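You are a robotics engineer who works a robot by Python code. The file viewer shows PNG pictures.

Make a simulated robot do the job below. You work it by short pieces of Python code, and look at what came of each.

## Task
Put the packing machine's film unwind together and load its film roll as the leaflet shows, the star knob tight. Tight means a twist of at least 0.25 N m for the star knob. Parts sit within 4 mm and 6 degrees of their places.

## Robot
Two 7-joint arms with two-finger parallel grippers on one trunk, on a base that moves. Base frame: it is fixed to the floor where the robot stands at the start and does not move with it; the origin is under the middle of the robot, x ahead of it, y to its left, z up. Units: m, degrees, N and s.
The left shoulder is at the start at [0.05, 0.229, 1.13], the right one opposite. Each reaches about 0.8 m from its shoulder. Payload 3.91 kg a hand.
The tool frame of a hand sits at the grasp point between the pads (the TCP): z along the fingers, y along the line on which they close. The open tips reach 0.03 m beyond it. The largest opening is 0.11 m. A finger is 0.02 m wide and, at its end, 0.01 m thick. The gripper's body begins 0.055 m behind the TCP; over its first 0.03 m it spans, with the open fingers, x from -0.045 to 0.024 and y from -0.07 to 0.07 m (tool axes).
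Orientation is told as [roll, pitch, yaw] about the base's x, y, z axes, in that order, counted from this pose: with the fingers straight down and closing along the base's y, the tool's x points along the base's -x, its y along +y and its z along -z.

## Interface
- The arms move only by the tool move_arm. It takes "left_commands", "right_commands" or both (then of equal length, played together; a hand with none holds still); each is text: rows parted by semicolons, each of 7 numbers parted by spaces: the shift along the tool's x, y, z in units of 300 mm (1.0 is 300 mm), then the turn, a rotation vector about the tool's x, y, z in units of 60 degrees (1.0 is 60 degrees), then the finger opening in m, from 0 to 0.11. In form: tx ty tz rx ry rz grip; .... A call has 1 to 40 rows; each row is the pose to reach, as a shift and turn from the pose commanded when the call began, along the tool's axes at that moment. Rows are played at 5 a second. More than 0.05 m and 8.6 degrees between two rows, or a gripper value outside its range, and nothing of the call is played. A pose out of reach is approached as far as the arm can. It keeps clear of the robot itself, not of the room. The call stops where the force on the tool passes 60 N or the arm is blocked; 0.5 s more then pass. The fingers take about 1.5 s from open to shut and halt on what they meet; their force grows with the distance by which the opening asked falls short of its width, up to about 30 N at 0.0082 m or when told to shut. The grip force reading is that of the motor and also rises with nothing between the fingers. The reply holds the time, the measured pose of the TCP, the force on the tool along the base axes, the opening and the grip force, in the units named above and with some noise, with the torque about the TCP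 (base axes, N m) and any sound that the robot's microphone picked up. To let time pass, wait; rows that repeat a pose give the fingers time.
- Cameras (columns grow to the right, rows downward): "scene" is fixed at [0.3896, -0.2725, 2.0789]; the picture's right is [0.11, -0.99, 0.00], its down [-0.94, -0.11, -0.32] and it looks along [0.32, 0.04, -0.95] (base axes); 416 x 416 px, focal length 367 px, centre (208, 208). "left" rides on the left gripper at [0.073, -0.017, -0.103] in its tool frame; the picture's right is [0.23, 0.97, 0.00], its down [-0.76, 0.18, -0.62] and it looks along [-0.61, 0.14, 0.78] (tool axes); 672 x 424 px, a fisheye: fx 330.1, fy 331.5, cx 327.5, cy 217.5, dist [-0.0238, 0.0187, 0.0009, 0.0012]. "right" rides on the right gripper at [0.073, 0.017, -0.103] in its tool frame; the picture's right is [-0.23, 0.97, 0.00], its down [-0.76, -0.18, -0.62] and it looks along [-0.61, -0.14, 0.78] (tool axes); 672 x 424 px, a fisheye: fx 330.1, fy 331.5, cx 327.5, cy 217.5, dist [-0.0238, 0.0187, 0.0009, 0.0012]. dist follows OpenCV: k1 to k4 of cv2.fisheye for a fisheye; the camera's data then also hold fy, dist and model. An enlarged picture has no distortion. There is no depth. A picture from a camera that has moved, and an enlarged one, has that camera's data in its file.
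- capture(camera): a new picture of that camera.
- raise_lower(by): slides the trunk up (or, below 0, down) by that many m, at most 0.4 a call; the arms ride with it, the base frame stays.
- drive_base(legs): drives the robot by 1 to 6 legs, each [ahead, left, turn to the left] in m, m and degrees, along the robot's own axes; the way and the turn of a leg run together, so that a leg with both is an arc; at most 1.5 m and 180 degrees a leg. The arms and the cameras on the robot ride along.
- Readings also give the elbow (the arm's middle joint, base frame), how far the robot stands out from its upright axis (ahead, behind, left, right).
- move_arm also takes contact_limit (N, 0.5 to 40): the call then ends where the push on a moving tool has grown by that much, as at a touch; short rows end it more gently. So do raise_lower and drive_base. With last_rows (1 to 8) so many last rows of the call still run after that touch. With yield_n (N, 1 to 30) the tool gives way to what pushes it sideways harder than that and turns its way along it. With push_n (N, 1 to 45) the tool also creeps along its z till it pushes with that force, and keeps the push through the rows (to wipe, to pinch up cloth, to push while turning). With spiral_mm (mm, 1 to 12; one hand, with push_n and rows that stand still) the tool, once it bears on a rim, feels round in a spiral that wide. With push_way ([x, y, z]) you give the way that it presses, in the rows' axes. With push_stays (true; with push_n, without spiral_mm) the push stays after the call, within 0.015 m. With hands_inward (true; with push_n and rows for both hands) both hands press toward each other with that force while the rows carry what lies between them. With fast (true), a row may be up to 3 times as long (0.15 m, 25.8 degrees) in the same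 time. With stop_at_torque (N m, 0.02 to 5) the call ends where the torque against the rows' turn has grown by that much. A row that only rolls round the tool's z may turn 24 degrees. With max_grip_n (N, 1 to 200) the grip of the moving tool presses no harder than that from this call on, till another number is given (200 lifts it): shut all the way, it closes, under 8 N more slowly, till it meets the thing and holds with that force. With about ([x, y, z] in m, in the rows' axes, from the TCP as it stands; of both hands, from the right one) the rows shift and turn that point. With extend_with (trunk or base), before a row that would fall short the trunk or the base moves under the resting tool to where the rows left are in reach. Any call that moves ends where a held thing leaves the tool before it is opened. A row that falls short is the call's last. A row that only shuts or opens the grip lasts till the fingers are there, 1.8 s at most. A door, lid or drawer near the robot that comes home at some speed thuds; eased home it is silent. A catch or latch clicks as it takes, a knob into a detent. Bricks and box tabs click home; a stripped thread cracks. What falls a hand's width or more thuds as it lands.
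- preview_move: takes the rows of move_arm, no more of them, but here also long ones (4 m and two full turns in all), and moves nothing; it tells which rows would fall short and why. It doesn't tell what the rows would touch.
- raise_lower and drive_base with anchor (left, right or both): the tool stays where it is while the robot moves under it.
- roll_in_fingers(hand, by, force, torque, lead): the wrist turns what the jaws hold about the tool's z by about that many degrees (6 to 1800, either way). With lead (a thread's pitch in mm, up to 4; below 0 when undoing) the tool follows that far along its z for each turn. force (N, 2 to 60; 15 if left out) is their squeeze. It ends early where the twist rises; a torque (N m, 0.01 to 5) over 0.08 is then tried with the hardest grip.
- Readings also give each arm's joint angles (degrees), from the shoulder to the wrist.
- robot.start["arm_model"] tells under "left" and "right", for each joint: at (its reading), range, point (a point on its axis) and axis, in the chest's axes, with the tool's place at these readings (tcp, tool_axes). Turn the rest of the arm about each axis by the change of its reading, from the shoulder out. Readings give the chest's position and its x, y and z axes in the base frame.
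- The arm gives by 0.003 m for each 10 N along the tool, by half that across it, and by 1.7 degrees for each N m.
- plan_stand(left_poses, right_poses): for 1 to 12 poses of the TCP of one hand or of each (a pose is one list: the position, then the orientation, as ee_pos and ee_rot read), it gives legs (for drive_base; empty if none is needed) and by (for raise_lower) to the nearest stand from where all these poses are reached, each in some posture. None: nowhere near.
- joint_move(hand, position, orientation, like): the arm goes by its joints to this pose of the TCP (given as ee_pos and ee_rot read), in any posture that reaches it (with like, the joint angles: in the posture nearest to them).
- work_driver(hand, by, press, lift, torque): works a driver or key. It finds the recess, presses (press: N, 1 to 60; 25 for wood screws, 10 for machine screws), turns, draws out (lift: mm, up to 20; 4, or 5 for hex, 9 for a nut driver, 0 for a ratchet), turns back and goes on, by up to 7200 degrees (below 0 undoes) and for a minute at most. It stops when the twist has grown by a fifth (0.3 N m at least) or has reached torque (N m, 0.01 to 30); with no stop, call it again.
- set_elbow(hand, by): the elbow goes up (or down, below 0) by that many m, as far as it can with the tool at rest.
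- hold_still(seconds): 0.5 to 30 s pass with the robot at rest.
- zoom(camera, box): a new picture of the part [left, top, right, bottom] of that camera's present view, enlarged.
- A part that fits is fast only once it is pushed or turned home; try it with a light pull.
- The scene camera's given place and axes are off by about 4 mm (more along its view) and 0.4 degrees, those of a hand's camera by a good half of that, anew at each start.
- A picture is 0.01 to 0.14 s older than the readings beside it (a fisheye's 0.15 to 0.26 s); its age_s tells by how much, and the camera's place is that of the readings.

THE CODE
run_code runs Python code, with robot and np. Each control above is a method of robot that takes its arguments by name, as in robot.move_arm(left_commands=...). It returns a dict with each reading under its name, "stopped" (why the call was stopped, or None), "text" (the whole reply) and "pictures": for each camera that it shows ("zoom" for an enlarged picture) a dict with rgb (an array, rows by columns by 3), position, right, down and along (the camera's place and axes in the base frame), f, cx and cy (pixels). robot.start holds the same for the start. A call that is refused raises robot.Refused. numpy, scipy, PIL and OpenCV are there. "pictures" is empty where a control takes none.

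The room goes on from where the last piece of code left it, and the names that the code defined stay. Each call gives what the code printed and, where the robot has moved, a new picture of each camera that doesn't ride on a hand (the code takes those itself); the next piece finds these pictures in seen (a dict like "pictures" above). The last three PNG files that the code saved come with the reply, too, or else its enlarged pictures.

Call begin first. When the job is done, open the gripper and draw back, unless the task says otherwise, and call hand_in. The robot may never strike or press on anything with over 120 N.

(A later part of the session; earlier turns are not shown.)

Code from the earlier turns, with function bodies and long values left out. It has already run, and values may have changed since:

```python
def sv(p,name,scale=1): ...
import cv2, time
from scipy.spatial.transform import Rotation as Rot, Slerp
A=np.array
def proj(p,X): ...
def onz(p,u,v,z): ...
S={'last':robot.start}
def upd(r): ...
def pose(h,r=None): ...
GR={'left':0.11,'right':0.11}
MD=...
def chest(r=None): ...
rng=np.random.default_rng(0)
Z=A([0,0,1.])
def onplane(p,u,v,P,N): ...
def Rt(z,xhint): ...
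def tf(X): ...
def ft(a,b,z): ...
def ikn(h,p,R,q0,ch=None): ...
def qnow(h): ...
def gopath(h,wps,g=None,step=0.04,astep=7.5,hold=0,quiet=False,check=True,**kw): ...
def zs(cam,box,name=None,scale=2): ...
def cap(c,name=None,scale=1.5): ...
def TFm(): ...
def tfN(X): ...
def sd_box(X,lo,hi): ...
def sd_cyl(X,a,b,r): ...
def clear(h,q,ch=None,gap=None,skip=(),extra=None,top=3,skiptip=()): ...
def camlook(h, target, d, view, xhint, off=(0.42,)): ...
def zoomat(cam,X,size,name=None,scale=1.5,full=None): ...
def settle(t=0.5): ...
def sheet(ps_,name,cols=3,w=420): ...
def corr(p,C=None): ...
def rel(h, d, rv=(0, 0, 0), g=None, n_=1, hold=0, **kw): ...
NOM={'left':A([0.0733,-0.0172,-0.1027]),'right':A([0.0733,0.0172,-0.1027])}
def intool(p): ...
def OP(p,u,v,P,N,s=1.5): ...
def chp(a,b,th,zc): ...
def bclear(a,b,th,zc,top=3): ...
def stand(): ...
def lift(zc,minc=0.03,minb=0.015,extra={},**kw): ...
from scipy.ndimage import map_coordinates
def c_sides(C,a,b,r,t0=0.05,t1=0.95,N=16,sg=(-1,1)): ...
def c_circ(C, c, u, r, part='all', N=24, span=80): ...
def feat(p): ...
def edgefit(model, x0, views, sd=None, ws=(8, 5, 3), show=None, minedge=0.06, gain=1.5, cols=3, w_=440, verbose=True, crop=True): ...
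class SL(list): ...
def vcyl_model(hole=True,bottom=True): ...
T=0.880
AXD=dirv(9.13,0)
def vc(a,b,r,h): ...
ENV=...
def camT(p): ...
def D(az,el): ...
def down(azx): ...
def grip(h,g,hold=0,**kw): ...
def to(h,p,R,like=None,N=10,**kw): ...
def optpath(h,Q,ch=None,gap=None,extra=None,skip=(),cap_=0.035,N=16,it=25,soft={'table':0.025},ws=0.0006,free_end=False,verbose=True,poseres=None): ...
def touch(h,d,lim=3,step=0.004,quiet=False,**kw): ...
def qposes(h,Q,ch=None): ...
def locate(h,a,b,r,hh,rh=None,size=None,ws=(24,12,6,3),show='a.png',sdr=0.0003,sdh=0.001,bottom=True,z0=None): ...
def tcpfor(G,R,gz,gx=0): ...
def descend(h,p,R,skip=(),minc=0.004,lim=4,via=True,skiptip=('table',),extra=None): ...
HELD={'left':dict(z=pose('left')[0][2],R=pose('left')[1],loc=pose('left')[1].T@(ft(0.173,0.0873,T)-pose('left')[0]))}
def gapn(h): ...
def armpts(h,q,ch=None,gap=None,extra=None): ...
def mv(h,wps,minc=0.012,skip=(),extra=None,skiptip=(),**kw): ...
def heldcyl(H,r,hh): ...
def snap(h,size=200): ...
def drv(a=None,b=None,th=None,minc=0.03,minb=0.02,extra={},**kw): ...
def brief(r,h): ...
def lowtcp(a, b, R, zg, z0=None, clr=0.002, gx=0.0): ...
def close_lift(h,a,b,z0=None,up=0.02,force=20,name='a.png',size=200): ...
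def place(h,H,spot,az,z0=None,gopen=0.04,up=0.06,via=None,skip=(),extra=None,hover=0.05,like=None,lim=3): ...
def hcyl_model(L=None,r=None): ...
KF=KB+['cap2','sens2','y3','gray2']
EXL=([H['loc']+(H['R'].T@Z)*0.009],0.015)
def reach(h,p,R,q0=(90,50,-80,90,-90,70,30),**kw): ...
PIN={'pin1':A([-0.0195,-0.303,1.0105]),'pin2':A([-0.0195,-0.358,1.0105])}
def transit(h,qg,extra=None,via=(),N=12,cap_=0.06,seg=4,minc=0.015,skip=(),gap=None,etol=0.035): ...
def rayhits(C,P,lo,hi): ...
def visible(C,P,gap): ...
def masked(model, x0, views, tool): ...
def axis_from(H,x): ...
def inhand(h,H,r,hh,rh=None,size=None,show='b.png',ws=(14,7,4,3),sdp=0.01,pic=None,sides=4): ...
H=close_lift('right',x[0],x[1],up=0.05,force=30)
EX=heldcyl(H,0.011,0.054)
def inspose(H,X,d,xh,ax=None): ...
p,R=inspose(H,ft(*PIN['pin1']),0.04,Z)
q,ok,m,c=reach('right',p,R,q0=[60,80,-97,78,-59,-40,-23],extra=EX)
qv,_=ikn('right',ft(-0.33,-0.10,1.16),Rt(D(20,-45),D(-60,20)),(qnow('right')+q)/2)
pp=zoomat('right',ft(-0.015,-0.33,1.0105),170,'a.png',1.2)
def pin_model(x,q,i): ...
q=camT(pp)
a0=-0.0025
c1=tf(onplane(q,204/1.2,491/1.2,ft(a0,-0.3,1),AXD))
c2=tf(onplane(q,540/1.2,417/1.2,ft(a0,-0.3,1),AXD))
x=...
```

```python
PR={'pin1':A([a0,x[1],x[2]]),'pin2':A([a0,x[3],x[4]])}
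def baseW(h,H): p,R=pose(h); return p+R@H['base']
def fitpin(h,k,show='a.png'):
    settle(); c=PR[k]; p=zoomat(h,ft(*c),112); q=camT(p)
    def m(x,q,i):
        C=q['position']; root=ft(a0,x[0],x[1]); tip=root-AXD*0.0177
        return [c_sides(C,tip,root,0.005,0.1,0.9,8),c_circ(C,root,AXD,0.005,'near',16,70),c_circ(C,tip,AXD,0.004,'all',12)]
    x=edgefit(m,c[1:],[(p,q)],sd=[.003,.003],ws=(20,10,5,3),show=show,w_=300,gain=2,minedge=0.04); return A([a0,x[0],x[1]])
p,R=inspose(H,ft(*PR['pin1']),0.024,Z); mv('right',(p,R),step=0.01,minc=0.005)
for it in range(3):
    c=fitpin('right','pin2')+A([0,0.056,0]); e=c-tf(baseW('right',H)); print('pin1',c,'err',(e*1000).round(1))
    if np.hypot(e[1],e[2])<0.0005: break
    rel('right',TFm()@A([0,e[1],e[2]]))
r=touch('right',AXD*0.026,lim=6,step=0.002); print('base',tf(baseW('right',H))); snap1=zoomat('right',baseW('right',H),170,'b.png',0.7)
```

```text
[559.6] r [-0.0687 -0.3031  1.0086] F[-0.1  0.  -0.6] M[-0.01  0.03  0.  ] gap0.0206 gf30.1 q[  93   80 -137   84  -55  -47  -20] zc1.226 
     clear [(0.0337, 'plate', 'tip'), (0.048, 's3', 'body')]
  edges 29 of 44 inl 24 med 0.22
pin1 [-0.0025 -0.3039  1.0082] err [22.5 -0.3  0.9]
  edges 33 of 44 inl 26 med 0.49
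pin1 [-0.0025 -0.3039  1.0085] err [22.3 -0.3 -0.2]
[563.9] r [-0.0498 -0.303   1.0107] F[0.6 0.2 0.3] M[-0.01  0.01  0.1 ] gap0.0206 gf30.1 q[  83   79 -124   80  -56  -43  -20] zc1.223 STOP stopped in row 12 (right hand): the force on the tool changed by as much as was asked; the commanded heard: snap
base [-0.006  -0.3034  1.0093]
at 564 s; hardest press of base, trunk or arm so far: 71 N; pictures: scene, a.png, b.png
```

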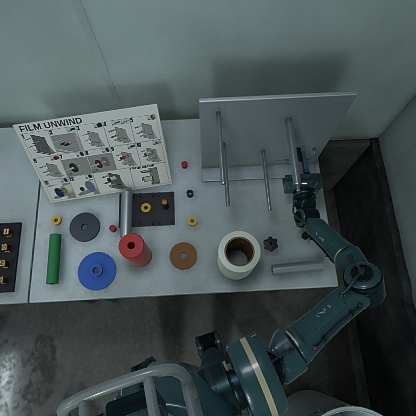

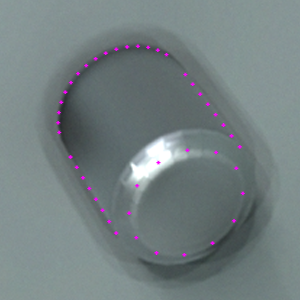

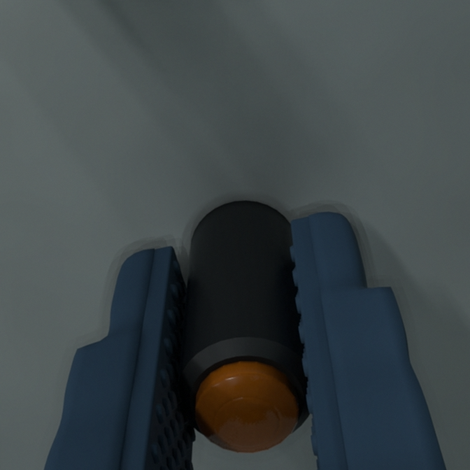

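```python
def pushchk(h,H,d,lim,step=0.001):
    r=touch(h,AXD*d,lim=lim,step=step); print('   base',tf(baseW(h,H))); return r
pushchk('right',H,0.010,15); pushchk('right',H,-0.005,4,0.0005)
grip('right',0.034,hold=1); touch('right',-AXD*0.075,lim=5,step=0.005); settle()
pp=zoomat('right',ft(-0.025,-0.33,1.0105),170,'a.png',0.9)
ENV['sensA']=lambda X:sd_cyl(X,[-0.058,-0.3035,1.009],[0,-0.3035,1.009],0.011)
```

```text
[566.1] r [-0.0498 -0.3031  1.0106] F[-4.3 -0.7  2.1] M[0.   0.   0.05] gap0.0206 gf30.3 q[  83   79 -124   80  -56  -43  -20] zc1.223 STOP stopped in row 9 (right hand): the force on the tool changed by as much as was asked; the commanded 
   base [-0.006  -0.3034  1.0093]
[567.8] r [-0.0498 -0.3031  1.0106] F[-0.  -0.1 -0.7] M[-0.03 -0.04  0.02] gap0.0206 gf29.8 q[  83   79 -123   80  -56  -43  -20] zc1.223 STOP stopped in row 6 (right hand): the force on the tool changed by as much as was asked; the commanded 
   base [-0.006  -0.3035  1.0093]
[568.5] r [-0.0488 -0.3037  1.0098] F[-0.3  1.2  0.5] M[ 0.03 -0.02  0.01] gap0.0345 gf0.0 q[  83   79 -123   80  -56  -44  -20] zc1.222 
[572.1] r [-0.1254 -0.3035  1.0117] F[-0.5 -0.2  0. ] M[-0.02 -0.02  0.02] gap0.0345 gf0.1 q[  81   92 -123   96  -58  -48  -27] zc1.222
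at 573 s; hardest press of base, trunk or arm so far: 71 N; pictures: scene, a.png
```

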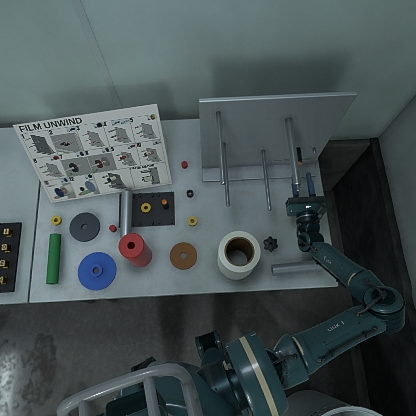

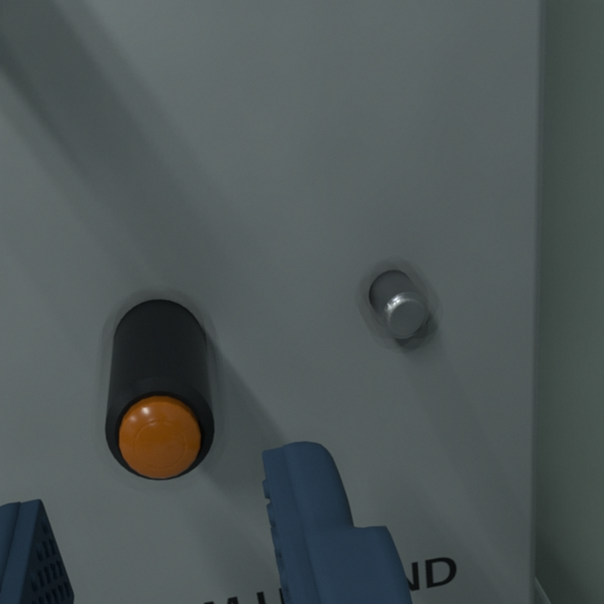

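```python
def m(x,q,i):
    C=q['position']; r1=ft(a0,x[0],x[1]); r2=ft(a0,x[2],x[3])
    return [c_circ(C,r1,AXD,0.0109,'near',20,75),c_sides(C,r1,r1-AXD*0.048,0.0109,0.05,0.9,6),c_circ(C,r2,AXD,0.005,'near',14,70)]
print(edgefit(m,[-0.3035,1.008,-0.3596,1.008],[(pp,camT(pp))],sd=[.003]*4,ws=(12,6,3),minedge=0.04))
mv('right',(ft(-0.17,-0.32,1.04),pose('right')[1]),quiet=True)
GR['right']=0.04
q,ok,m_,c=reach('right',ft(-0.141,0.1345,0.995),down(10),q0=[80,22,-93,56,-94,79,44],gap=0.04); print(q.round(),ok,m_,c)
qv,_=ikn('right',ft(-0.31,-0.15,1.17),Rt(D(20,-30),Z),(qnow('right')+q)/2)
transit('right',q,via=[qv],N=16)
x=locate('right',-0.141,0.1345,0.0109,0.048,sdr=0.0001,sdh=0.0005,ws=(20,10,5,3),z0=T+0.0035)
```

```text
edges 41 of 46 inl 38 med 0.16
[-0.303   1.0097 -0.359   1.0096]
[ 83.  24. -84.  61. -97.  90.  46.] True 25 (0.0293, 'sens2', 'tip')
CLEAR? {'ok': True, 'worst': (0.0066, 's1', 'tip'), 'margin': 9.6, 'q': array([ 101.,   90., -112.,  127., -104.,  -13.,   57.])}
Traceback (most recent call last):
  File "code116", line 10, in <module>
    transit('right',q,via=[qv],N=16)
    ~~~~~~~^^^^^^^^^^^^^^^^^^^^^^^^^
  File "code110", line 4, in transit
    runp(h,qposes(h,Q)[1:],seg=seg,extra=extra,lim=None,etol=etol,log=False,minc=minc,skip=skip); print('  plan q',A(qg).round(),clear(h,qnow(h),extra=extra,skip=skip,top=2))
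    ~~~~^^^^^^^^^^^^^^^^^^^^^^^^^^^^^^^^^^^^^^^^^^^^^^^^^^^^^^^^^^^^^^^^^^^^^^^^^^^^^^^^^^^^^^^^
  File "code66", line 9, in runp
    r=mv(h,[(p,R) for p,R,e in ch_],minc=minc,extra=extra,skip=skip,skiptip=skiptip,quiet=True,step=0.02,**kw)
  File "code70", line 8, in mv
    if s['worst'][0]<minc: print('CLEAR?',s); raise RuntimeError('clearance')
                                              ^^^^^^^^^^^^^^^^^^^^^^^^^^^^^^^
RuntimeError: clearance
at 581 s; hardest press of base, trunk or arm so far: 71 N; pictures: scene
```

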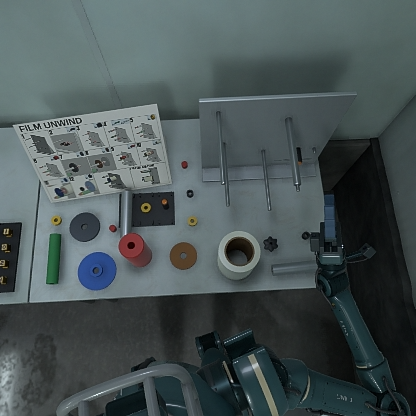

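```python
def other(h): return 'left' if h=='right' else 'right'
EXT={'left':EXL,'right':None}
_oc={}
def pathd(h,Q,ch,gap,extra,keys,soft):
    L=[armpts(h,q,ch,gap,extra) for q in Q]; XW=A([x[0] for x in L]); X=tfN(XW); rr,nm=L[0][1],L[0][2]
    tipm=A([x in('tip','finger','held') for x in nm]); out=[]
    for k in keys:
        if k=='self':
            Y=(XW-ch[0])@ch[1]; d=np.minimum(sd_box(Y,[-0.3,-0.15,-0.45],[0.165,0.15,0.37]),np.linalg.norm(np.abs(Y*A([0,1,0]))+Y*A([1,0,1])-A([0.05,0.229,0]),axis=-1)-0.10)
            O,orr,onm=armpts(other(h),qnow(other(h)),ch); sel=[i for i,x in enumerate(onm) if x in('fore','elbow','upper','flange','cam')][::2]+[0,13,30,55]
            d=np.minimum(d,(np.linalg.norm(XW[:,:,None]-O[sel],axis=-1)-np.maximum(orr[sel],0.045)).min(-1))
            out.append(np.where(A([x in('upper','elbow') for x in nm]),1,d-rr+A([0.04 if x=='fore' else 0.01 for x in nm])))
        else: out.append(ENV[k](X)-rr+(tipm*soft.get(k,0)))
    return np.stack(out,1),nm
ENV['self']=lambda X:np.ones(X.shape[:-1])
def rrt(h,q0,q1,extra,gap,skip,thr=0.035,tmax=40):
    ch=chest(); keys=[k for k in ENV if k not in skip]; rg=MD[h]['rg']; wj=A([1,1,.8,.8,.4,.5,.25])
    def cl(Q): return pathd(h,Q,ch,gap,extra,keys,{'table':0.02,'rack':0.02})[0].min((1,2))
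    c0,c1=cl([q0,q1])
    def free(a,b):
        n_=int(np.linalg.norm((b-a)*wj)/3.5)+2; Q=a+(b-a)*np.linspace(0,1,n_)[1:,None]
        for i in range(0,len(Q),8):
            Qi=Q[i:i+8]; t=np.minimum(thr,np.minimum(c0*0.85+0.0008*np.linalg.norm((Qi-q0)*wj,axis=1),c1*0.85+0.0008*np.linalg.norm((Qi-q1)*wj,axis=1)))
            bad=cl(Qi)<t
            if bad.any(): j=i+bad.argmax(); return False,(Q[j-2] if j>=2 else None)
        return True,b
    if free(q0,q1)[0]: return [q0,q1]
    lo=np.maximum(np.minimum(q0,q1)-50,rg[:,0]+8); hi=np.minimum(np.maximum(q0,q1)+50,rg[:,1]-8); TR=[([q0],[-1]),([q1],[-1])]; t0=time.time(); k=0
    def ext(t,q):
        i=int(np.linalg.norm((A(t[0])-q)*wj,axis=1).argmin()); ok,qn=free(t[0][i],q)
        if qn is not None: t[0].append(qn); t[1].append(i)
        return ok,qn
    while time.time()-t0<tmax:
        ok,qn=ext(TR[k],rng.uniform(lo,hi))
        if qn is not None and ext(TR[1-k],qn)[0]:
            P=[]
            for t in TR:
                L=[]; i=len(t[0])-1
                while i>=0: L.append(t[0][i]); i=t[1][i]
                P.append(L)
            P=P[0][::-1]+P[1][1:]
            for it in range(40):
                if len(P)<3: break
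                i,j=sorted(rng.choice(len(P)-1,2,replace=False)); a=P[i]+(P[i+1]-P[i])*rng.random(); b=P[j]+(P[j+1]-P[j])*rng.random()
                if free(a,b)[0]: P=P[:i+1]+[a,b]+P[j+1:]
            return P
        k=1-k
    raise RuntimeError('no path')
def transit(h,qg,extra=None,cap_=0.06,seg=3,minc=0.012,skip=(),gap=None,etol=0.03,via=()):
    qg=A(qg,float); extra=EXT[h] if extra is None else extra; gap=max(gapn(h),GR[h]) if gap is None else gap
    for tr in range(4):
        L=[qnow(h)]+([A(v) for v in via] if tr==0 else [])+[qg]; P=[L[0]]
        for a_,b_ in zip(L[:-1],L[1:]): P+=rrt(h,a_,b_,extra,gap,skip)[1:]
        ln=np.linalg.norm(np.diff(A(P),axis=0),axis=1).sum(); N=int(np.clip(ln/13,5,26))
        Q=optpath(h,P,N=N,extra=extra,cap_=cap_,it=8,verbose=False,skip=skip,gap=gap,soft={'table':0.02,'rack':0.02}); PS=qposes(h,Q); dev=False
        for i in range(1,N,seg):
            runp_(h,PS[i:i+seg],extra,etol,minc,skip); j=min(i+seg,N)-1
            if np.abs(qnow(h)-Q[j])[3:].max()>50 and j<N-1: dev=True; print('  replan at',j,qnow(h).round(),Q[j].round()); break
        if not dev: break
    brief(S['last'],h); print('  plan q',qg.round(),clear(h,qnow(h),extra=extra,skip=skip,top=2))
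def runp_(h,ch_,extra,etol,minc,skip):
    r=mv(h,[(p,R) for p,R,e in ch_],minc=minc,extra=extra,skip=skip,quiet=True,step=0.035)
    if r['stopped']: brief(r,h); raise RuntimeError('stopped')
    de=ch_[-1][2]-A(r[h+'_elbow'])
    if abs(de[2])>etol:
        try: upd(robot.set_elbow(hand=h,by=float(de[2])))
        except robot.Refused as ex: print(' elbow refused',ex)
t0=time.time(); transit('right',q); print(time.time()-t0)
x=locate('right',-0.141,0.1345,0.0109,0.048,sdr=0.0001,sdh=0.0005,ws=(20,10,5,3),z0=T+0.0035)
```

```text
[593.7] r [-0.1455  0.1339  1.0021] F[-0.9 -1.1 -0.4] M[ 0.   -0.04 -0.03] gap0.0406 gf0.0 q[ 86  25 -89  62 -93  88  48] zc1.220 
  plan q [ 83.  24. -84.  61. -97.  90.  46.] [(0.0205, 's1', 'fore'), (0.0356, 'sens2', 'tip')]
18.39249324798584
  edges 38 of 58 inl 22 med 1.1
  located [-0.1344  0.134   0.0081  0.9422  0.8835  0.005 ]
at 594 s; hardest press of base, trunk or arm so far: 71 N; pictures: scene, a.png
```

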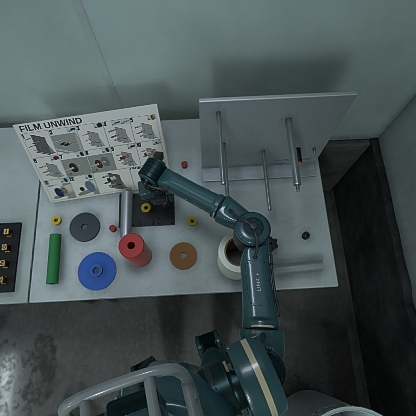

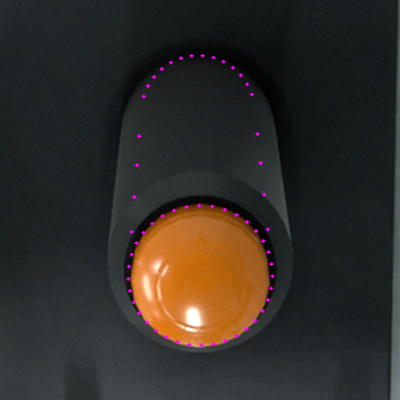

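```python
_edgefit=edgefit
def edgefit(model,x0,views,sd=None,**kw):
    x0=A(x0,float); sd=A(sd,float); fr=sd>=2e-4
    def full(y): x=x0.copy(); x[fr]=y; return x
    return full(_edgefit(lambda y,q,i:model(full(y),q,i),x0[fr],views,sd[fr],**kw))
def coarse(model,x0,view,idx,rng_=0.006,step=0.0004):
    p,q=view; F=cv2.GaussianBlur(feat(p),(0,0),1.2); x0=A(x0,float); best=(-1,)
    def pts(x): L=model(x,q,0); return np.vstack([a for a,b in L]),np.vstack([b for a,b in L])
    P,Tg=pts(x0); uv=proj(q,P); t=proj(q,P+Tg*1e-4)-uv; t/=np.linalg.norm(t,axis=1)[:,None]+1e-12; nn=np.c_[-t[:,1],t[:,0]]; J=[]
    for i in idx: x=x0.copy(); x[i]+=0.001; J.append((proj(q,pts(x)[0])-uv)/0.001)
    g=np.arange(-rng_,rng_+1e-9,step); Dg=A(np.meshgrid(*[g]*len(idx))).reshape(len(idx),-1).T; UV=uv+np.einsum('nk,kpj->npj',Dg,A(J))
    def smp(W): return np.stack([map_coordinates(F[...,c],[W[...,1],W[...,0]],order=1,mode='nearest') for c in range(3)],-1)
    sc=np.minimum(np.linalg.norm(smp(UV+2.5*nn)-smp(UV-2.5*nn),axis=-1),0.8).mean(1); x=x0.copy(); x[list(idx)]+=Dg[sc.argmax()]; return x
def locate(h,a,b,r,hh,rh=None,size=None,ws=(5,3),show='a.png',bottom=True,z0=None,free=False,rng_=0.006):
    z0=T if z0 is None else z0
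    settle(); X=ft(a,b,z0+hh/2); f=cap(h); d=np.linalg.norm(X-f['position'])
    size=size or float(np.clip(330*(2*r+hh*0.7+0.035)/d,112,420)); p=zoomat(h,X,size,full=f); q=camT(p)
    x0=A([a,b,r,z0+hh,z0,rh or 0.005]); m=masked(vcyl_model(rh is not None,bottom),x0,[(p,q)],[(*pose(h),gapn(h))])
    x=coarse(m,x0,(p,q),(0,1),rng_)
    x=edgefit(m,x,[(p,q)],sd=[.01,.01,0.001 if free else 0,0.002 if free else 0,0,.001 if rh else 0],ws=ws,show=show,w_=330,gain=2.0)
    print('  located',x); S['pic']=p; return x
_gopath=gopath
def gopath(h,wps,**kw):
    r=_gopath(h,wps,**{**kw,'quiet':True}); e=np.linalg.norm(pose(h)[0]-A(wps[-1][0]))
    if not r['stopped'] and e>0.0025:
        r2=settle(); e2=np.linalg.norm(pose(h)[0]-A(wps[-1][0])); S.setdefault('lag',[]).append((round(e,4),round(e2,4)))
        if e2>0.003: r=_gopath(h,wps[-1:],**{**kw,'quiet':True})
    if not kw.get('quiet'): brief(r,h)
    return r
x=locate('right',-0.141,0.1345,0.0109,0.048,z0=T+0.0035)
```

```text
edges 45 of 58 inl 41 med 0.69
  located [-0.1368  0.136   0.0109  0.9315  0.8835  0.005 ]
at 595 s; hardest press of base, trunk or arm so far: 71 N; pictures: scene, a.png
```

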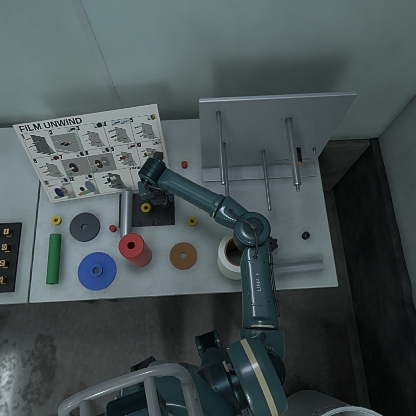

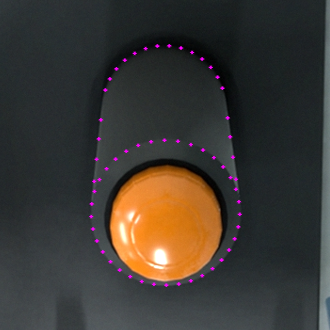

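```python
R=down(10); descend('right',ft(x[0],x[1],T+0.0035+0.044),R,skip=('sens2',),skiptip=('rack','table'))
H=close_lift('right',x[0],x[1],z0=T+0.0035,up=0.045,force=30,name=None); del ENV['sens2']; EXT['right']=heldcyl(H,0.011,0.054)
inhand('right',H,0.0109,0.048)
a0=-0.0052; PR={'pin1':A([a0,-0.3035,1.0095]),'pin2':A([a0,-0.3595,1.0095])}
p,R=inspose(H,ft(*PR['pin2']),0.06,Z)
q,ok,m,c=reach('right',p,R,q0=[81,92,-123,96,-58,-48,-27],extra=EXT['right']); print(q.round(),ok,m,c)
transit('right',q)
```

```text
[598.7] r [-0.1361  0.1337  0.9254] F[ 0.7 -0.3  0.1] M[ 0.01 -0.02 -0.02] gap0.0406 gf0.0 q[ 80  22 -90  55 -95  81  43] zc1.220 
     clear [(0.0241, 'y3', 'tip'), (0.0472, 'sp1', 'tip')]
[600.1] r [-0.1364  0.1339  0.9254] F[ 1.  -0.9  0.2] M[-0.   -0.03 -0.04] gap0.021 gf29.9 q[ 80  22 -90  55 -95  81  43] zc1.220 
[603.9] r [-0.1354  0.1352  0.9705] F[-0.1 -0.3 -0.6] M[-0.06 -0.    0.  ] gap0.021 gf29.8 q[ 84  23 -89  57 -94  85  44] zc1.220 
  gap 0.021 -> 0.021 loc [-0.     -0.0021  0.0419]
  edges 37 of 57 inl 33 med 0.38
  in hand: base [0.0006 0.0006 0.0385] was [-0.     -0.0021  0.0419] tilt [-0.85  0.48]
[  81.   90. -123.   85.  -66.  -45.  -14.] True 24 (0.029, 'sensA', 'held')
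[606.5] r [-0.2144  0.3823  1.129 ] F[ 0.4 -0.3 -0.8] M[0.02 0.07 0.04] gap0.0001 gf21.0 q[  84   14  -75   74 -101   50   35] zc1.221 STOP stopped in row 12 (right hand): the held thing left the tool; the commanded pose is now the measured heard: thud
Traceback (most recent call last):
  File "code119", line 8, in <module>
    transit('right',q)
    ~~~~~~~^^^^^^^^^^^
  File "code117", line 58, in transit
    runp_(h,PS[i:i+seg],extra,etol,minc,skip); j=min(i+seg,N)-1
    ~~~~~^^^^^^^^^^^^^^^^^^^^^^^^^^^^^^^^^^^^
  File "code117", line 64, in runp_
    if r['stopped']: brief(r,h); raise RuntimeError('stopped')
                                 ^^^^^^^^^^^^^^^^^^^^^^^^^^^^^
RuntimeError: stopped
at 607 s; hardest press of base, trunk or arm so far: 71 N; pictures: scene, b.png
```

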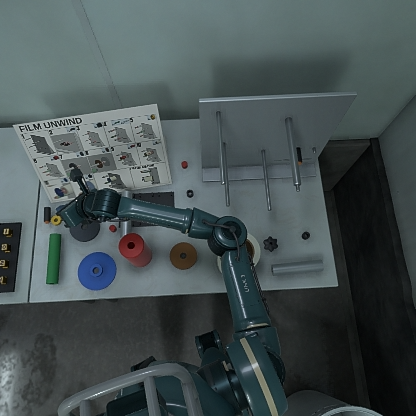

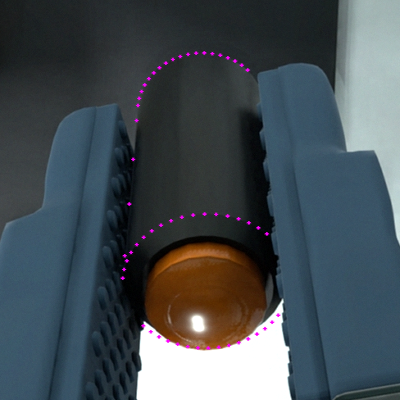

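```python
EXT['right']=None
r=settle(2); print([l_ for l_ in r['text'].split('\n') if 'heard' in l_ or 'hardest' in l_])
s1_=zs('scene',[20,185,90,255]); s2_=zs('scene',[20,170,200,310]); pr_=cap('right')
sheet([s1_,s2_],'a.png',2,600); sv(pr_,'b.png',1.2)
```

```text
['hardest press of base, trunk or arm so far: 71 N']
at 609 s; hardest press of base, trunk or arm so far: 71 N; pictures: scene, a.png, b.png
```

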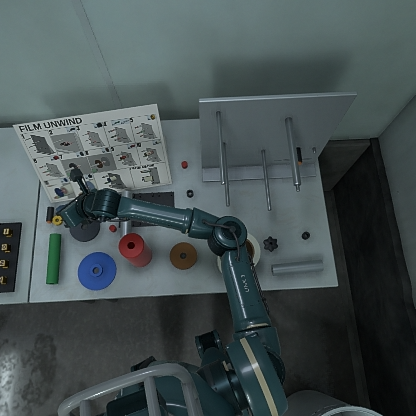

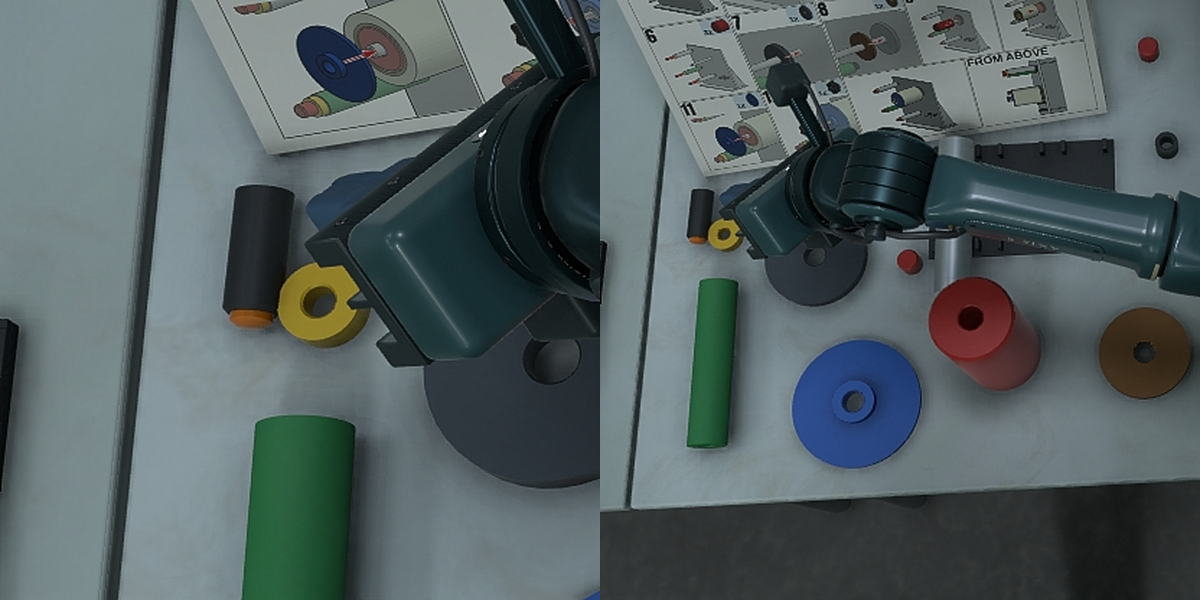

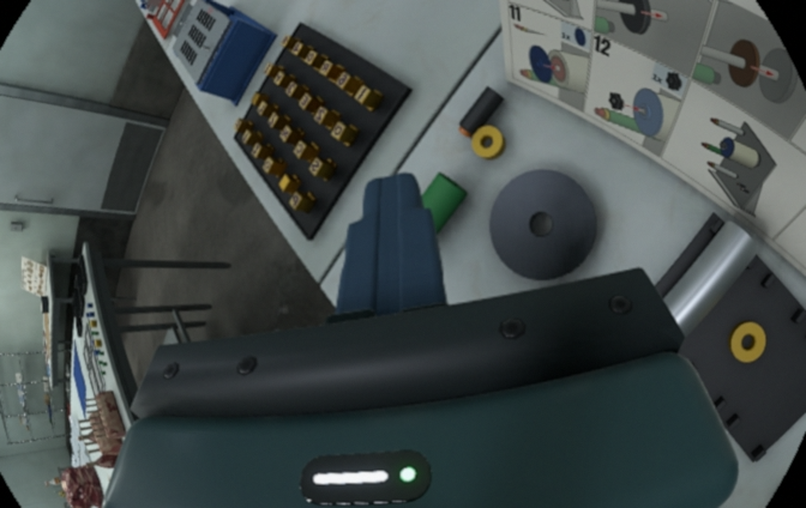

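```python
def lying(r,L):
    def m(x,q,i):
        C=q['position']; c=ft(x[0],x[1],T+r+x[3]); u=D(x[2]*100,0); a_,b_=c-u*L/2,c+u*L/2; out=[c_sides(C,a_,b_,r,0.03,0.97,20)]
        for e,s in((a_,-1),(b_,1)): out.append(c_circ(C,e,u,r,'all' if (C-e)@u*s>0 else 'near',14,70))
        return out
    return m
c=tf(onz(corr(s1_),258/600*416,250/600*416,T+0.011)); print(c)
p=zoomat('right',ft(*c),112); views=[(s1_,corr(s1_)),(p,camT(p))]; ims=SL()
xs=edgefit(lying(0.0109,0.048),[c[0],c[1],0,0],views,sd=[.005,.005,.1,0],ws=(10,6,3),show=ims,w_=260); print(xs)
y1=edgefit(vcyl_model(),[-0.17,0.5015,0.016,T+0.012,T,0.0067],views,sd=[.005,.005,0,0,0,0],ws=(10,6,3),show=ims,w_=260); print(y1); sheet(ims,'a.png',4,260)
ENV['y1']=vc(y1[0],y1[1],0.016,0.012); us=A([np.cos(np.radians(xs[2]*100)),np.sin(np.radians(xs[2]*100)),0]); cs_=A([xs[0],xs[1],T+0.011])
ENV['sens2']=lambda X:sd_cyl(X,cs_-us*0.03,cs_+us*0.024,0.011)
STB=[-0.76,0.45,20,1.22]; print(bclear(*STB))
for tilt in (30,45):
  for off in (0,0.004):
    R=Rt(D(xs[2]*100,tilt-90),Z); G=cs_+us*off; gz=(T+0.002+0.03*-R[2,2]+0.01*abs(R[2,0])-G[2])/-R[2,2]; p=tcpfor(G,R,gz)
    q,ok,m,c=reach('right',p,R,ch=chp(*STB),gap=0.034,skip=('sens2','table')); print(tilt,off,round(gz,4),ok,q.round(),m,c)
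```

```text
[-0.1452  0.5267  0.891 ]
  edges 111 of 136 inl 107 med 0.17
[-0.1457  0.5265 -0.0096  0.    ]
  edges 118 of 148 inl 103 med 0.28
[-0.1677  0.5012  0.016   0.892   0.88    0.0067]
[(0.1296, 'legL', 'thigh'), (0.1882, 'legL2', 'thigh'), (0.2127, 'apron', 'thigh')]
30 0 0.0254 True [  78.   24.  -98.   80. -130.   72.   88.] 34 (-0.0023, 'y1', 'tip')
30 0.004 0.0254 True [  78.   24.  -98.   79. -130.   72.   87.] 34 (-0.002, 'y1', 'tip')
45 0 0.0273 True [  82.   22. -112.   87. -145.   72.  107.] 19 (-0.0035, 'y1', 'tip')
45 0.004 0.0273 True [  82.   22. -112.   86. -145.   72.  107.] 19 (-0.0032, 'y1', 'tip')
at 609 s; hardest press of base, trunk or arm so far: 71 N; pictures: a.png
```

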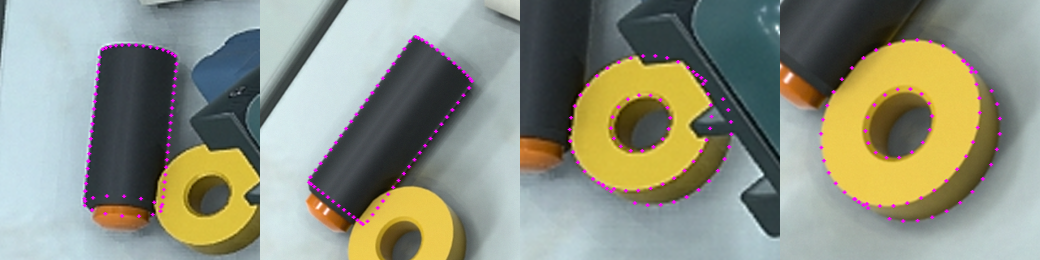

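```python
import inspect
print(stand(), gapn('left'), gapn('right'))
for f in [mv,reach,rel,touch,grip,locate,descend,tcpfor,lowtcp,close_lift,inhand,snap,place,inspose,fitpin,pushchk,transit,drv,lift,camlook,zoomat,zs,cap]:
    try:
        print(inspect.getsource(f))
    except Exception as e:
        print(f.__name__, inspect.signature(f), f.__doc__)
print(list(ENV.keys()))
```

```text
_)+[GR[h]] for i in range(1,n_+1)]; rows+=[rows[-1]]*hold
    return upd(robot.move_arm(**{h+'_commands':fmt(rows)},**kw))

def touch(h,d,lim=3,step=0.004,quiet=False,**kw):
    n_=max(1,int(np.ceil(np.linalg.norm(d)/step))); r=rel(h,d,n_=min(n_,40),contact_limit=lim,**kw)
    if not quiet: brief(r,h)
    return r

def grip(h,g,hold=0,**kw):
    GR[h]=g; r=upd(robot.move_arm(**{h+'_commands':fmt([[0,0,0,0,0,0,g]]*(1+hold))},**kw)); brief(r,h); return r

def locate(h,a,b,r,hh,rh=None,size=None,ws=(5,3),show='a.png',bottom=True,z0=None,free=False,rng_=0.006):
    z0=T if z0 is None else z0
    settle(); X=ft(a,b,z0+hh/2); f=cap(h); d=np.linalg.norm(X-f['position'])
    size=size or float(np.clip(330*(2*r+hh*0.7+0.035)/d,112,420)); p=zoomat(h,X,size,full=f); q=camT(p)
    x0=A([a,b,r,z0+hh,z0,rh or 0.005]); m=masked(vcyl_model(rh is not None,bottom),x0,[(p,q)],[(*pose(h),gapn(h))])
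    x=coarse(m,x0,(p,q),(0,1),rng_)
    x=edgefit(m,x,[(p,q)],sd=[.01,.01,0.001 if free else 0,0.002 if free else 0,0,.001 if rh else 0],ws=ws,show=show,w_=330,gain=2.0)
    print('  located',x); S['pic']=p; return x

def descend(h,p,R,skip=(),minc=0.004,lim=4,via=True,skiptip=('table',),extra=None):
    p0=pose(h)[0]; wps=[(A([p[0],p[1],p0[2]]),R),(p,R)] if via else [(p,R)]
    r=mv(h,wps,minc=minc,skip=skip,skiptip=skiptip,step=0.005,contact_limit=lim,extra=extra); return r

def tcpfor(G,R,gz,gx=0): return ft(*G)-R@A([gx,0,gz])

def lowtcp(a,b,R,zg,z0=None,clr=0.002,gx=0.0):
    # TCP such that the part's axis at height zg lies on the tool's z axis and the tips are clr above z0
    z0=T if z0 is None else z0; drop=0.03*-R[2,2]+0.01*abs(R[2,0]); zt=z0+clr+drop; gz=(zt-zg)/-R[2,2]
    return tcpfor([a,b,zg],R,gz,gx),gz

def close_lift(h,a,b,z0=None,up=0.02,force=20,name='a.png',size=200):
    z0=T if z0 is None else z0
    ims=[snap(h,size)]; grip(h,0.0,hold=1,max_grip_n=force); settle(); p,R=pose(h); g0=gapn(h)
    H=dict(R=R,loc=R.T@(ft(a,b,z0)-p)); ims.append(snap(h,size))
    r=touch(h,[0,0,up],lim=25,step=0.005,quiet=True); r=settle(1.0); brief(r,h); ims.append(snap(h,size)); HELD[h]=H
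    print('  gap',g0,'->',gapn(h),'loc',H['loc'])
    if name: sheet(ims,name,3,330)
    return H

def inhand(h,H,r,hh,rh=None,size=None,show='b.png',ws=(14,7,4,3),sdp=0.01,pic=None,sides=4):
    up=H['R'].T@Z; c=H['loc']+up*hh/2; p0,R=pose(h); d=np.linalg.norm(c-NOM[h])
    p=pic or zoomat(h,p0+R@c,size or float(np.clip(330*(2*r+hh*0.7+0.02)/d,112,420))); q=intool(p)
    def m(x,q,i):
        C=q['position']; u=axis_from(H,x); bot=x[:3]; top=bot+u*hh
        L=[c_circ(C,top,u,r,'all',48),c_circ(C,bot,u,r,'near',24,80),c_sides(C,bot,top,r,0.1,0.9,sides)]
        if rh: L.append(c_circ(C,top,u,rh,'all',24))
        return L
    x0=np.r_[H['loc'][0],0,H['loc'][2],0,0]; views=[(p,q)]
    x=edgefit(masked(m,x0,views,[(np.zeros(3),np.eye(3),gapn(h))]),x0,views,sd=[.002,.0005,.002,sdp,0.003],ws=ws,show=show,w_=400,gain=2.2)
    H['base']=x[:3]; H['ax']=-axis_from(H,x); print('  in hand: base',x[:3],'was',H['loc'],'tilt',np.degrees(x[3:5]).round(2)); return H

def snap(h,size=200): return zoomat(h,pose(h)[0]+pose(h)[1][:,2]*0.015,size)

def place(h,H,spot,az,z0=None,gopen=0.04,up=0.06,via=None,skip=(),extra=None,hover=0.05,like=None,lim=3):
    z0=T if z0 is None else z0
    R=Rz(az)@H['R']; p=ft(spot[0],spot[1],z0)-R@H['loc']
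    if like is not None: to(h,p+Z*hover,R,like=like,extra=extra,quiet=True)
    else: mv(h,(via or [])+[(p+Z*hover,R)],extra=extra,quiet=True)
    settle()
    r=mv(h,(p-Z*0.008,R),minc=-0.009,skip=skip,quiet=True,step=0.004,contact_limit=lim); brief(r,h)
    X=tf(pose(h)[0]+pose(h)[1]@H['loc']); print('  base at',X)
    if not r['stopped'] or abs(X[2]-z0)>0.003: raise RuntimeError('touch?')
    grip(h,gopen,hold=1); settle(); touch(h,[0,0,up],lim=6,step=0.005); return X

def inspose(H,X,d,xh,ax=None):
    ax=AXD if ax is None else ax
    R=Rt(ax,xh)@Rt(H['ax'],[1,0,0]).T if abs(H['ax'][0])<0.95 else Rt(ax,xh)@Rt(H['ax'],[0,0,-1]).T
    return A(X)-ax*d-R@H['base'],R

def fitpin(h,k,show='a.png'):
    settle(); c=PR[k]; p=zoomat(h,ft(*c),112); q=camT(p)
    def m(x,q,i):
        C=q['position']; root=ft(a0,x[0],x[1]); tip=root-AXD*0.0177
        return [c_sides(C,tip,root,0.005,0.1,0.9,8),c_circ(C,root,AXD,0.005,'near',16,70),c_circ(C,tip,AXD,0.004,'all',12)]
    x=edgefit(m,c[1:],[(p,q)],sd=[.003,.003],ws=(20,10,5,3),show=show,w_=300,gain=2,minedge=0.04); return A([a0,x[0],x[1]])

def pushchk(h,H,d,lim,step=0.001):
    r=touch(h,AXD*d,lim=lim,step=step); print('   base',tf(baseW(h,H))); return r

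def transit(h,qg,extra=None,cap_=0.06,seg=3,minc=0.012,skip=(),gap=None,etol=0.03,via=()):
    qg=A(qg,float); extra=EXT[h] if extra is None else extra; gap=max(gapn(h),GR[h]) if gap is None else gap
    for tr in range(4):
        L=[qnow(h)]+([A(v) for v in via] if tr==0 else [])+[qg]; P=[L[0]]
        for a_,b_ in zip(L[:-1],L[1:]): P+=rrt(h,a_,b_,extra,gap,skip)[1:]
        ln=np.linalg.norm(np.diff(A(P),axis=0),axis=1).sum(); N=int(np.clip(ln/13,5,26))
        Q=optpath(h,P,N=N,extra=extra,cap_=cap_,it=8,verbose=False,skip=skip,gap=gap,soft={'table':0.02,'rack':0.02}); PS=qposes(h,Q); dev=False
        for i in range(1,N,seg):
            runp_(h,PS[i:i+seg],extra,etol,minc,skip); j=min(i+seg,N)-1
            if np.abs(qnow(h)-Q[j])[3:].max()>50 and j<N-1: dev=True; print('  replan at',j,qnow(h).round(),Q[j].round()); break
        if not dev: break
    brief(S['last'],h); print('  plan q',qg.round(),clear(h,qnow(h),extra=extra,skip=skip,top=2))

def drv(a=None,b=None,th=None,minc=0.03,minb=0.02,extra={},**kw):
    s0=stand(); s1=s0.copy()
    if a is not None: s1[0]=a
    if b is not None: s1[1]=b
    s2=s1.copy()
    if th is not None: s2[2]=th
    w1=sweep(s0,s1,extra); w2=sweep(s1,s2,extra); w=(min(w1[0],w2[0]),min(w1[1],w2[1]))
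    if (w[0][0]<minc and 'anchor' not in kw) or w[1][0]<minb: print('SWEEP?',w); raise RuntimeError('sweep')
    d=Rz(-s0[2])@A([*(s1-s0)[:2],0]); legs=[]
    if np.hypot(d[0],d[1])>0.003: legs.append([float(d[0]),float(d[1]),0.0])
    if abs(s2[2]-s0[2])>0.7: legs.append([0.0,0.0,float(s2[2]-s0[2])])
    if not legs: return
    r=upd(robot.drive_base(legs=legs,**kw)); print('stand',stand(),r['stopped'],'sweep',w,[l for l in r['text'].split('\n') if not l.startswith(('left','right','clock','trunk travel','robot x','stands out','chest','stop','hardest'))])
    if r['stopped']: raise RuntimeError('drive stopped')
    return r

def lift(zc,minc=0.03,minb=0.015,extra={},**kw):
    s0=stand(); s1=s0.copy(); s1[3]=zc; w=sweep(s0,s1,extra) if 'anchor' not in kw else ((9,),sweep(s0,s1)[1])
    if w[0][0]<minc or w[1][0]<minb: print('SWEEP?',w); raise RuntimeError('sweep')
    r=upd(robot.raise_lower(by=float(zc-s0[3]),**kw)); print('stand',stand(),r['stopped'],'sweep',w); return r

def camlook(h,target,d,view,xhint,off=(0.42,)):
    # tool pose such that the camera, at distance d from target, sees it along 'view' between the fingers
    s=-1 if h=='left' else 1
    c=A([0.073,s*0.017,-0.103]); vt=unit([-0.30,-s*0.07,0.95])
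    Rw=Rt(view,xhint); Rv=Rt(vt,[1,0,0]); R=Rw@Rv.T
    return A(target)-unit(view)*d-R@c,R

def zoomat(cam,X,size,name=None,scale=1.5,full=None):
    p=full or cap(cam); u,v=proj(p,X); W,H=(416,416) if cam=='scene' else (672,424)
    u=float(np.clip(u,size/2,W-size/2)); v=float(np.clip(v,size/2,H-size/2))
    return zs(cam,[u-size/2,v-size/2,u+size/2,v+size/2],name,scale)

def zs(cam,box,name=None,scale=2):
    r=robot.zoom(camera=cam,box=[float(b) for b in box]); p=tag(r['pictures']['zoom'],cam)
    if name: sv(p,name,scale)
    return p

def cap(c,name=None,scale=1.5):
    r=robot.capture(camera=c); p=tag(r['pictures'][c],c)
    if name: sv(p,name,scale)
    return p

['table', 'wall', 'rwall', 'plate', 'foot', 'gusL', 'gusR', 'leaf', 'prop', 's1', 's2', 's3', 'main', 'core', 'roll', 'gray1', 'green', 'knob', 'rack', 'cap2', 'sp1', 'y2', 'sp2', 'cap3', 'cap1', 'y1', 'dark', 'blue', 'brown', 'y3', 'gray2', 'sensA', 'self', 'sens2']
at 609 s; hardest press of base, trunk or arm so far: 71 N; pictures: none, as the robot has not moved
```

```python
print(stand(), gapn('left'), gapn('right'))
```

```text
[-0.7595  0.0999 19.8731  1.2209] 0.0224 0.0001
at 609 s; hardest press of base, trunk or arm so far: 71 N; pictures: none, as the robot has not moved
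```

```python
zs('scene',[60,20,360,320],'a.png',1.5); cap('left','b.png',1.2); cap('right','c.png',1.2)
print(KF)
```

```text
['table', 'wall', 'rwall', 'plate', 'foot', 'gusL', 'gusR', 'leaf', 'prop', 's1', 's2', 's3', 'main', 'core', 'roll', 'cap2', 'sens2', 'y3', 'gray2']
at 609 s; hardest press of base, trunk or arm so far: 71 N; pictures: a.png, b.png, c.png
```

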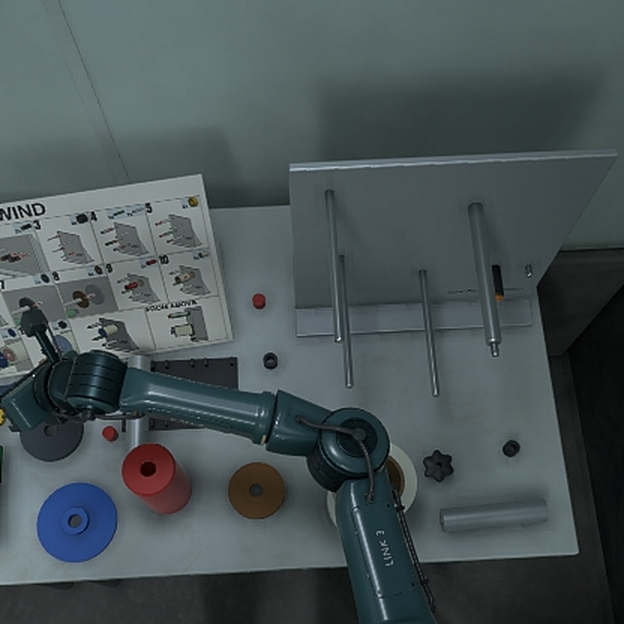

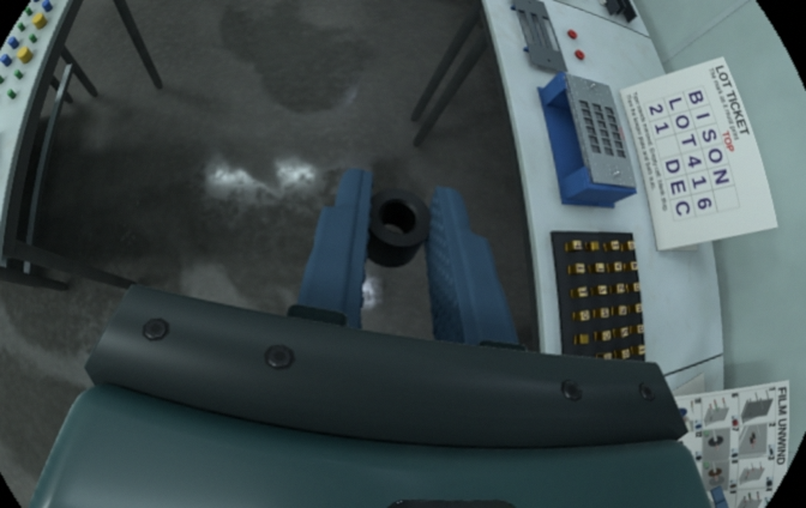

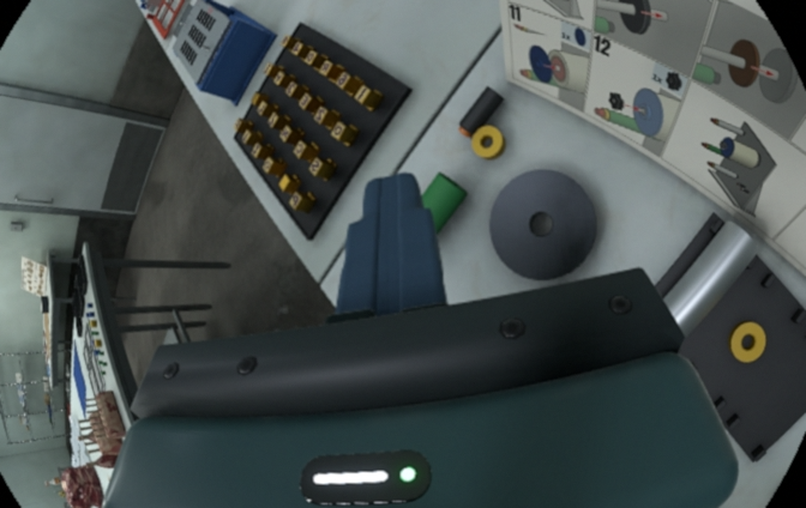

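```python
print(xs,cs_,us,y1,STB)
p=zoomat('right',ft(-0.15,0.515,T+0.01),112,'a.png',1.5)
print({k:(v if not isinstance(v,dict) else list(v)) for k,v in HELD.items()}, EXT)
```

```text
[-0.1457  0.5265 -0.0096  0.    ] [-0.1457  0.5265  0.891 ] [ 0.9999 -0.0167  0.    ] [-0.1677  0.5012  0.016   0.892   0.88    0.0067] [-0.76, 0.45, 20, 1.22]
{'left': ['R', 'loc'], 'right': ['R', 'loc', 'base', 'ax']} {'left': ([array([-0.0075, -0.0004,  0.0233])], 0.015), 'right': None}
at 609 s; hardest press of base, trunk or arm so far: 71 N; pictures: a.png
```

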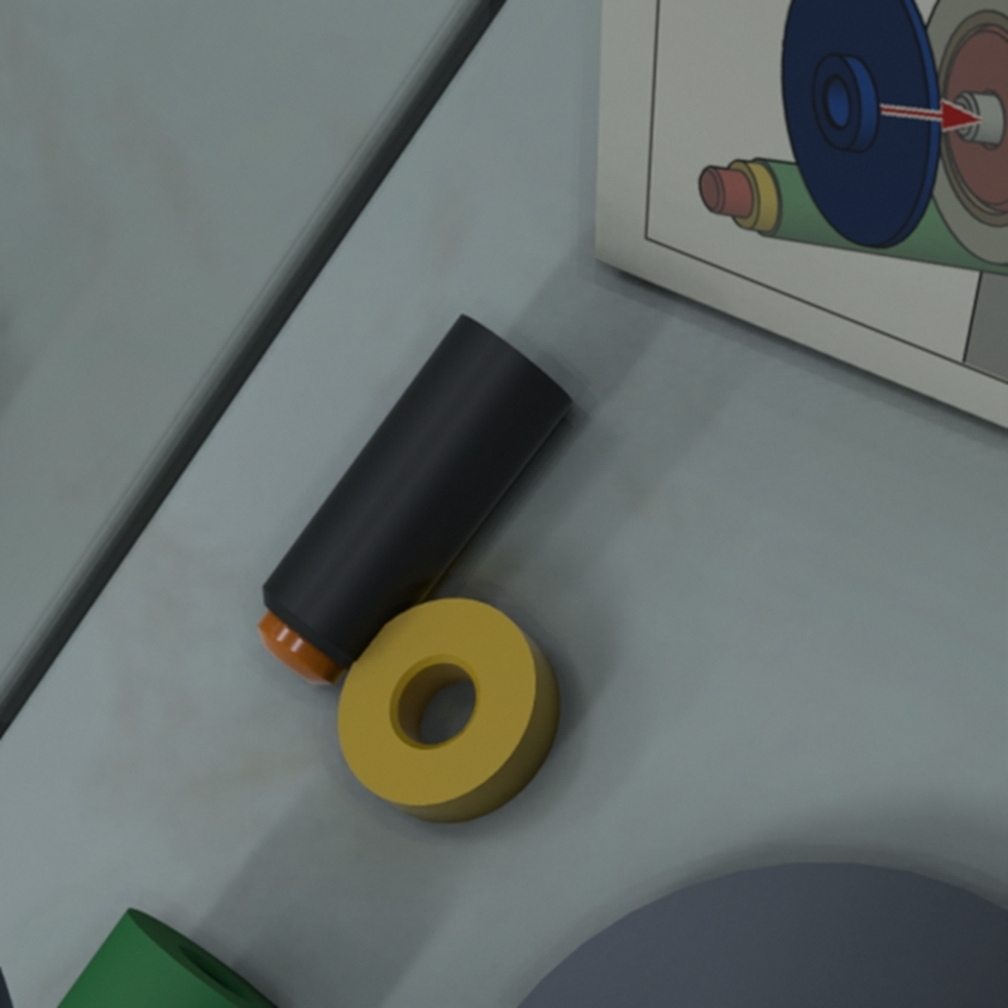

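```python
ch=chp(*STB)
for az in (70,90,110,-90):
    R=down(az); p,gz=lowtcp(y1[0],y1[1],R,T+0.006)
    print('pick',az,[x if i else x.round() for i,x in enumerate(reach('right',p,R,qnow('right'),ch=ch,gap=0.044,skip=('y1',),skiptip=('table',)))])
for spot in [(-0.24,0.13),(-0.2,0.12),(-0.12,0.45),(-0.27,0.43)]:
  for az in (0,45,90):
    R=down(az); p,gz=lowtcp(*spot,R,T+0.006)
    print(spot,az,[x if i else x.round() for i,x in enumerate(reach('right',p,R,qnow('right'),ch=ch,gap=0.044,skip=('y1',),skiptip=('table',)))])
```

```text
pick 70 [array([ 79.,  23., -93.,  63., -96.,  79.,  -9.]), True, 36, (0.0097, 'sens2', 'tip')]
pick 90 [array([ 79.,  23., -93.,  62., -96.,  79., -29.]), True, 36, (0.0043, 'sens2', 'tip')]
pick 110 [array([ 78.,  23., -92.,  62., -96.,  79., -49.]), True, 36, (-0.0054, 'sens2', 'tip')]
pick -90 [array([  69.,   22.,  -73.,   63., -111.,   88.,  148.]), True, 24, (0.0043, 'sens2', 'tip')]
(-0.24, 0.13) 0 [array([ 69.,  84., -89.,  98., -95.,  71.,  35.]), True, 44, (0.0153, 'core', 'body')]
(-0.24, 0.13) 45 [array([ 68.,  84., -88.,  98., -95.,  71., -10.]), True, 44, (0.0111, 'rack', 'tip')]
(-0.24, 0.13) 90 [array([ 66.,  84., -86.,  98., -96.,  71., -55.]), True, 44, (0.0077, 'rack', 'finger')]
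(-0.2, 0.12) 0 [array([ 70.,  78., -87.,  87., -93.,  73.,  29.]), True, 42, (-0.01, 'rack', 'tip')]
(-0.2, 0.12) 45 [array([ 69.,  78., -86.,  87., -94.,  73., -16.]), True, 42, (-0.002, 'rack', 'tip')]
(-0.2, 0.12) 90 [array([ 67.,  78., -84.,  87., -94.,  73., -61.]), True, 42, (-0.002, 'rack', 'tip')]
(-0.12, 0.45) 0 [array([ 78.,  25., -90.,  53., -96.,  79.,  48.]), True, 36, (0.0029, 'leaf', 'cam')]
(-0.12, 0.45) 45 [array([ 78.,  25., -91.,  53., -95.,  79.,   4.]), True, 36, (0.0013, 'leaf', 'tip')]
(-0.12, 0.45) 90 [array([ 78.,  25., -91.,  53., -95.,  79., -41.]), True, 36, (-0.0038, 'leaf', 'tip')]
(-0.27, 0.43) 0 [array([  75.,   43.,  -92.,  100., -103.,   80.,   78.]), True, 35, (0.0131, 'dark', 'tip')]
(-0.27, 0.43) 45 [array([  77.,   43.,  -94.,  100., -102.,   79.,   33.]), True, 36, (-0.0051, 'dark', 'tip')]
(-0.27, 0.43) 90 [array([  77.,   43.,  -94.,  100., -102.,   79.,  -12.]), True, 36, (-0.006, 'dark', 'tip')]
at 609 s; hardest press of base, trunk or arm so far: 71 N; pictures: none, as the robot has not moved
```

```python
drv(b=0.45)
R=down(75); p,gz=lowtcp(y1[0],y1[1],R,T+0.006)
GR['right']=0.044
q,ok,mg,cl=reach('right',p+Z*0.05,R,[79,23,-93,63,-96,79,-14],gap=0.044); print(q.round(),ok,mg,cl)
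to('right',p+Z*0.06,R,like=q)
print(gapn('left'))
x=locate('right',y1[0],y1[1],0.016,0.012,rh=0.0067); cap('right','b.png',1.2)
```

```text
stand [-0.7613  0.4467 19.8731  1.2191] None sweep ((0.0691, 's1', 'fore', 'right'), (0.1305, 'legL', 'thigh')) []
[ 83.  23. -91.  65. -94.  84. -14.] True 31 (0.0273, 'green', 'tip')
[615.1] r [-0.1679  0.5016  0.9706] F[-0.1  0.  -0.9] M[ 0.03  0.01 -0.01] gap0.0445 gf0.1 q[ 84  24 -91  65 -94  84 -13] zc1.219 
     clear [(0.0338, 'green', 'tip'), (0.0414, 'sens2', 'tip')]
0.0224
  edges 47 of 74 inl 43 med 0.26
  located [-0.1681  0.5017  0.016   0.892   0.88    0.0074]
at 616 s; hardest press of base, trunk or arm so far: 71 N; pictures: scene, a.png, b.png
```

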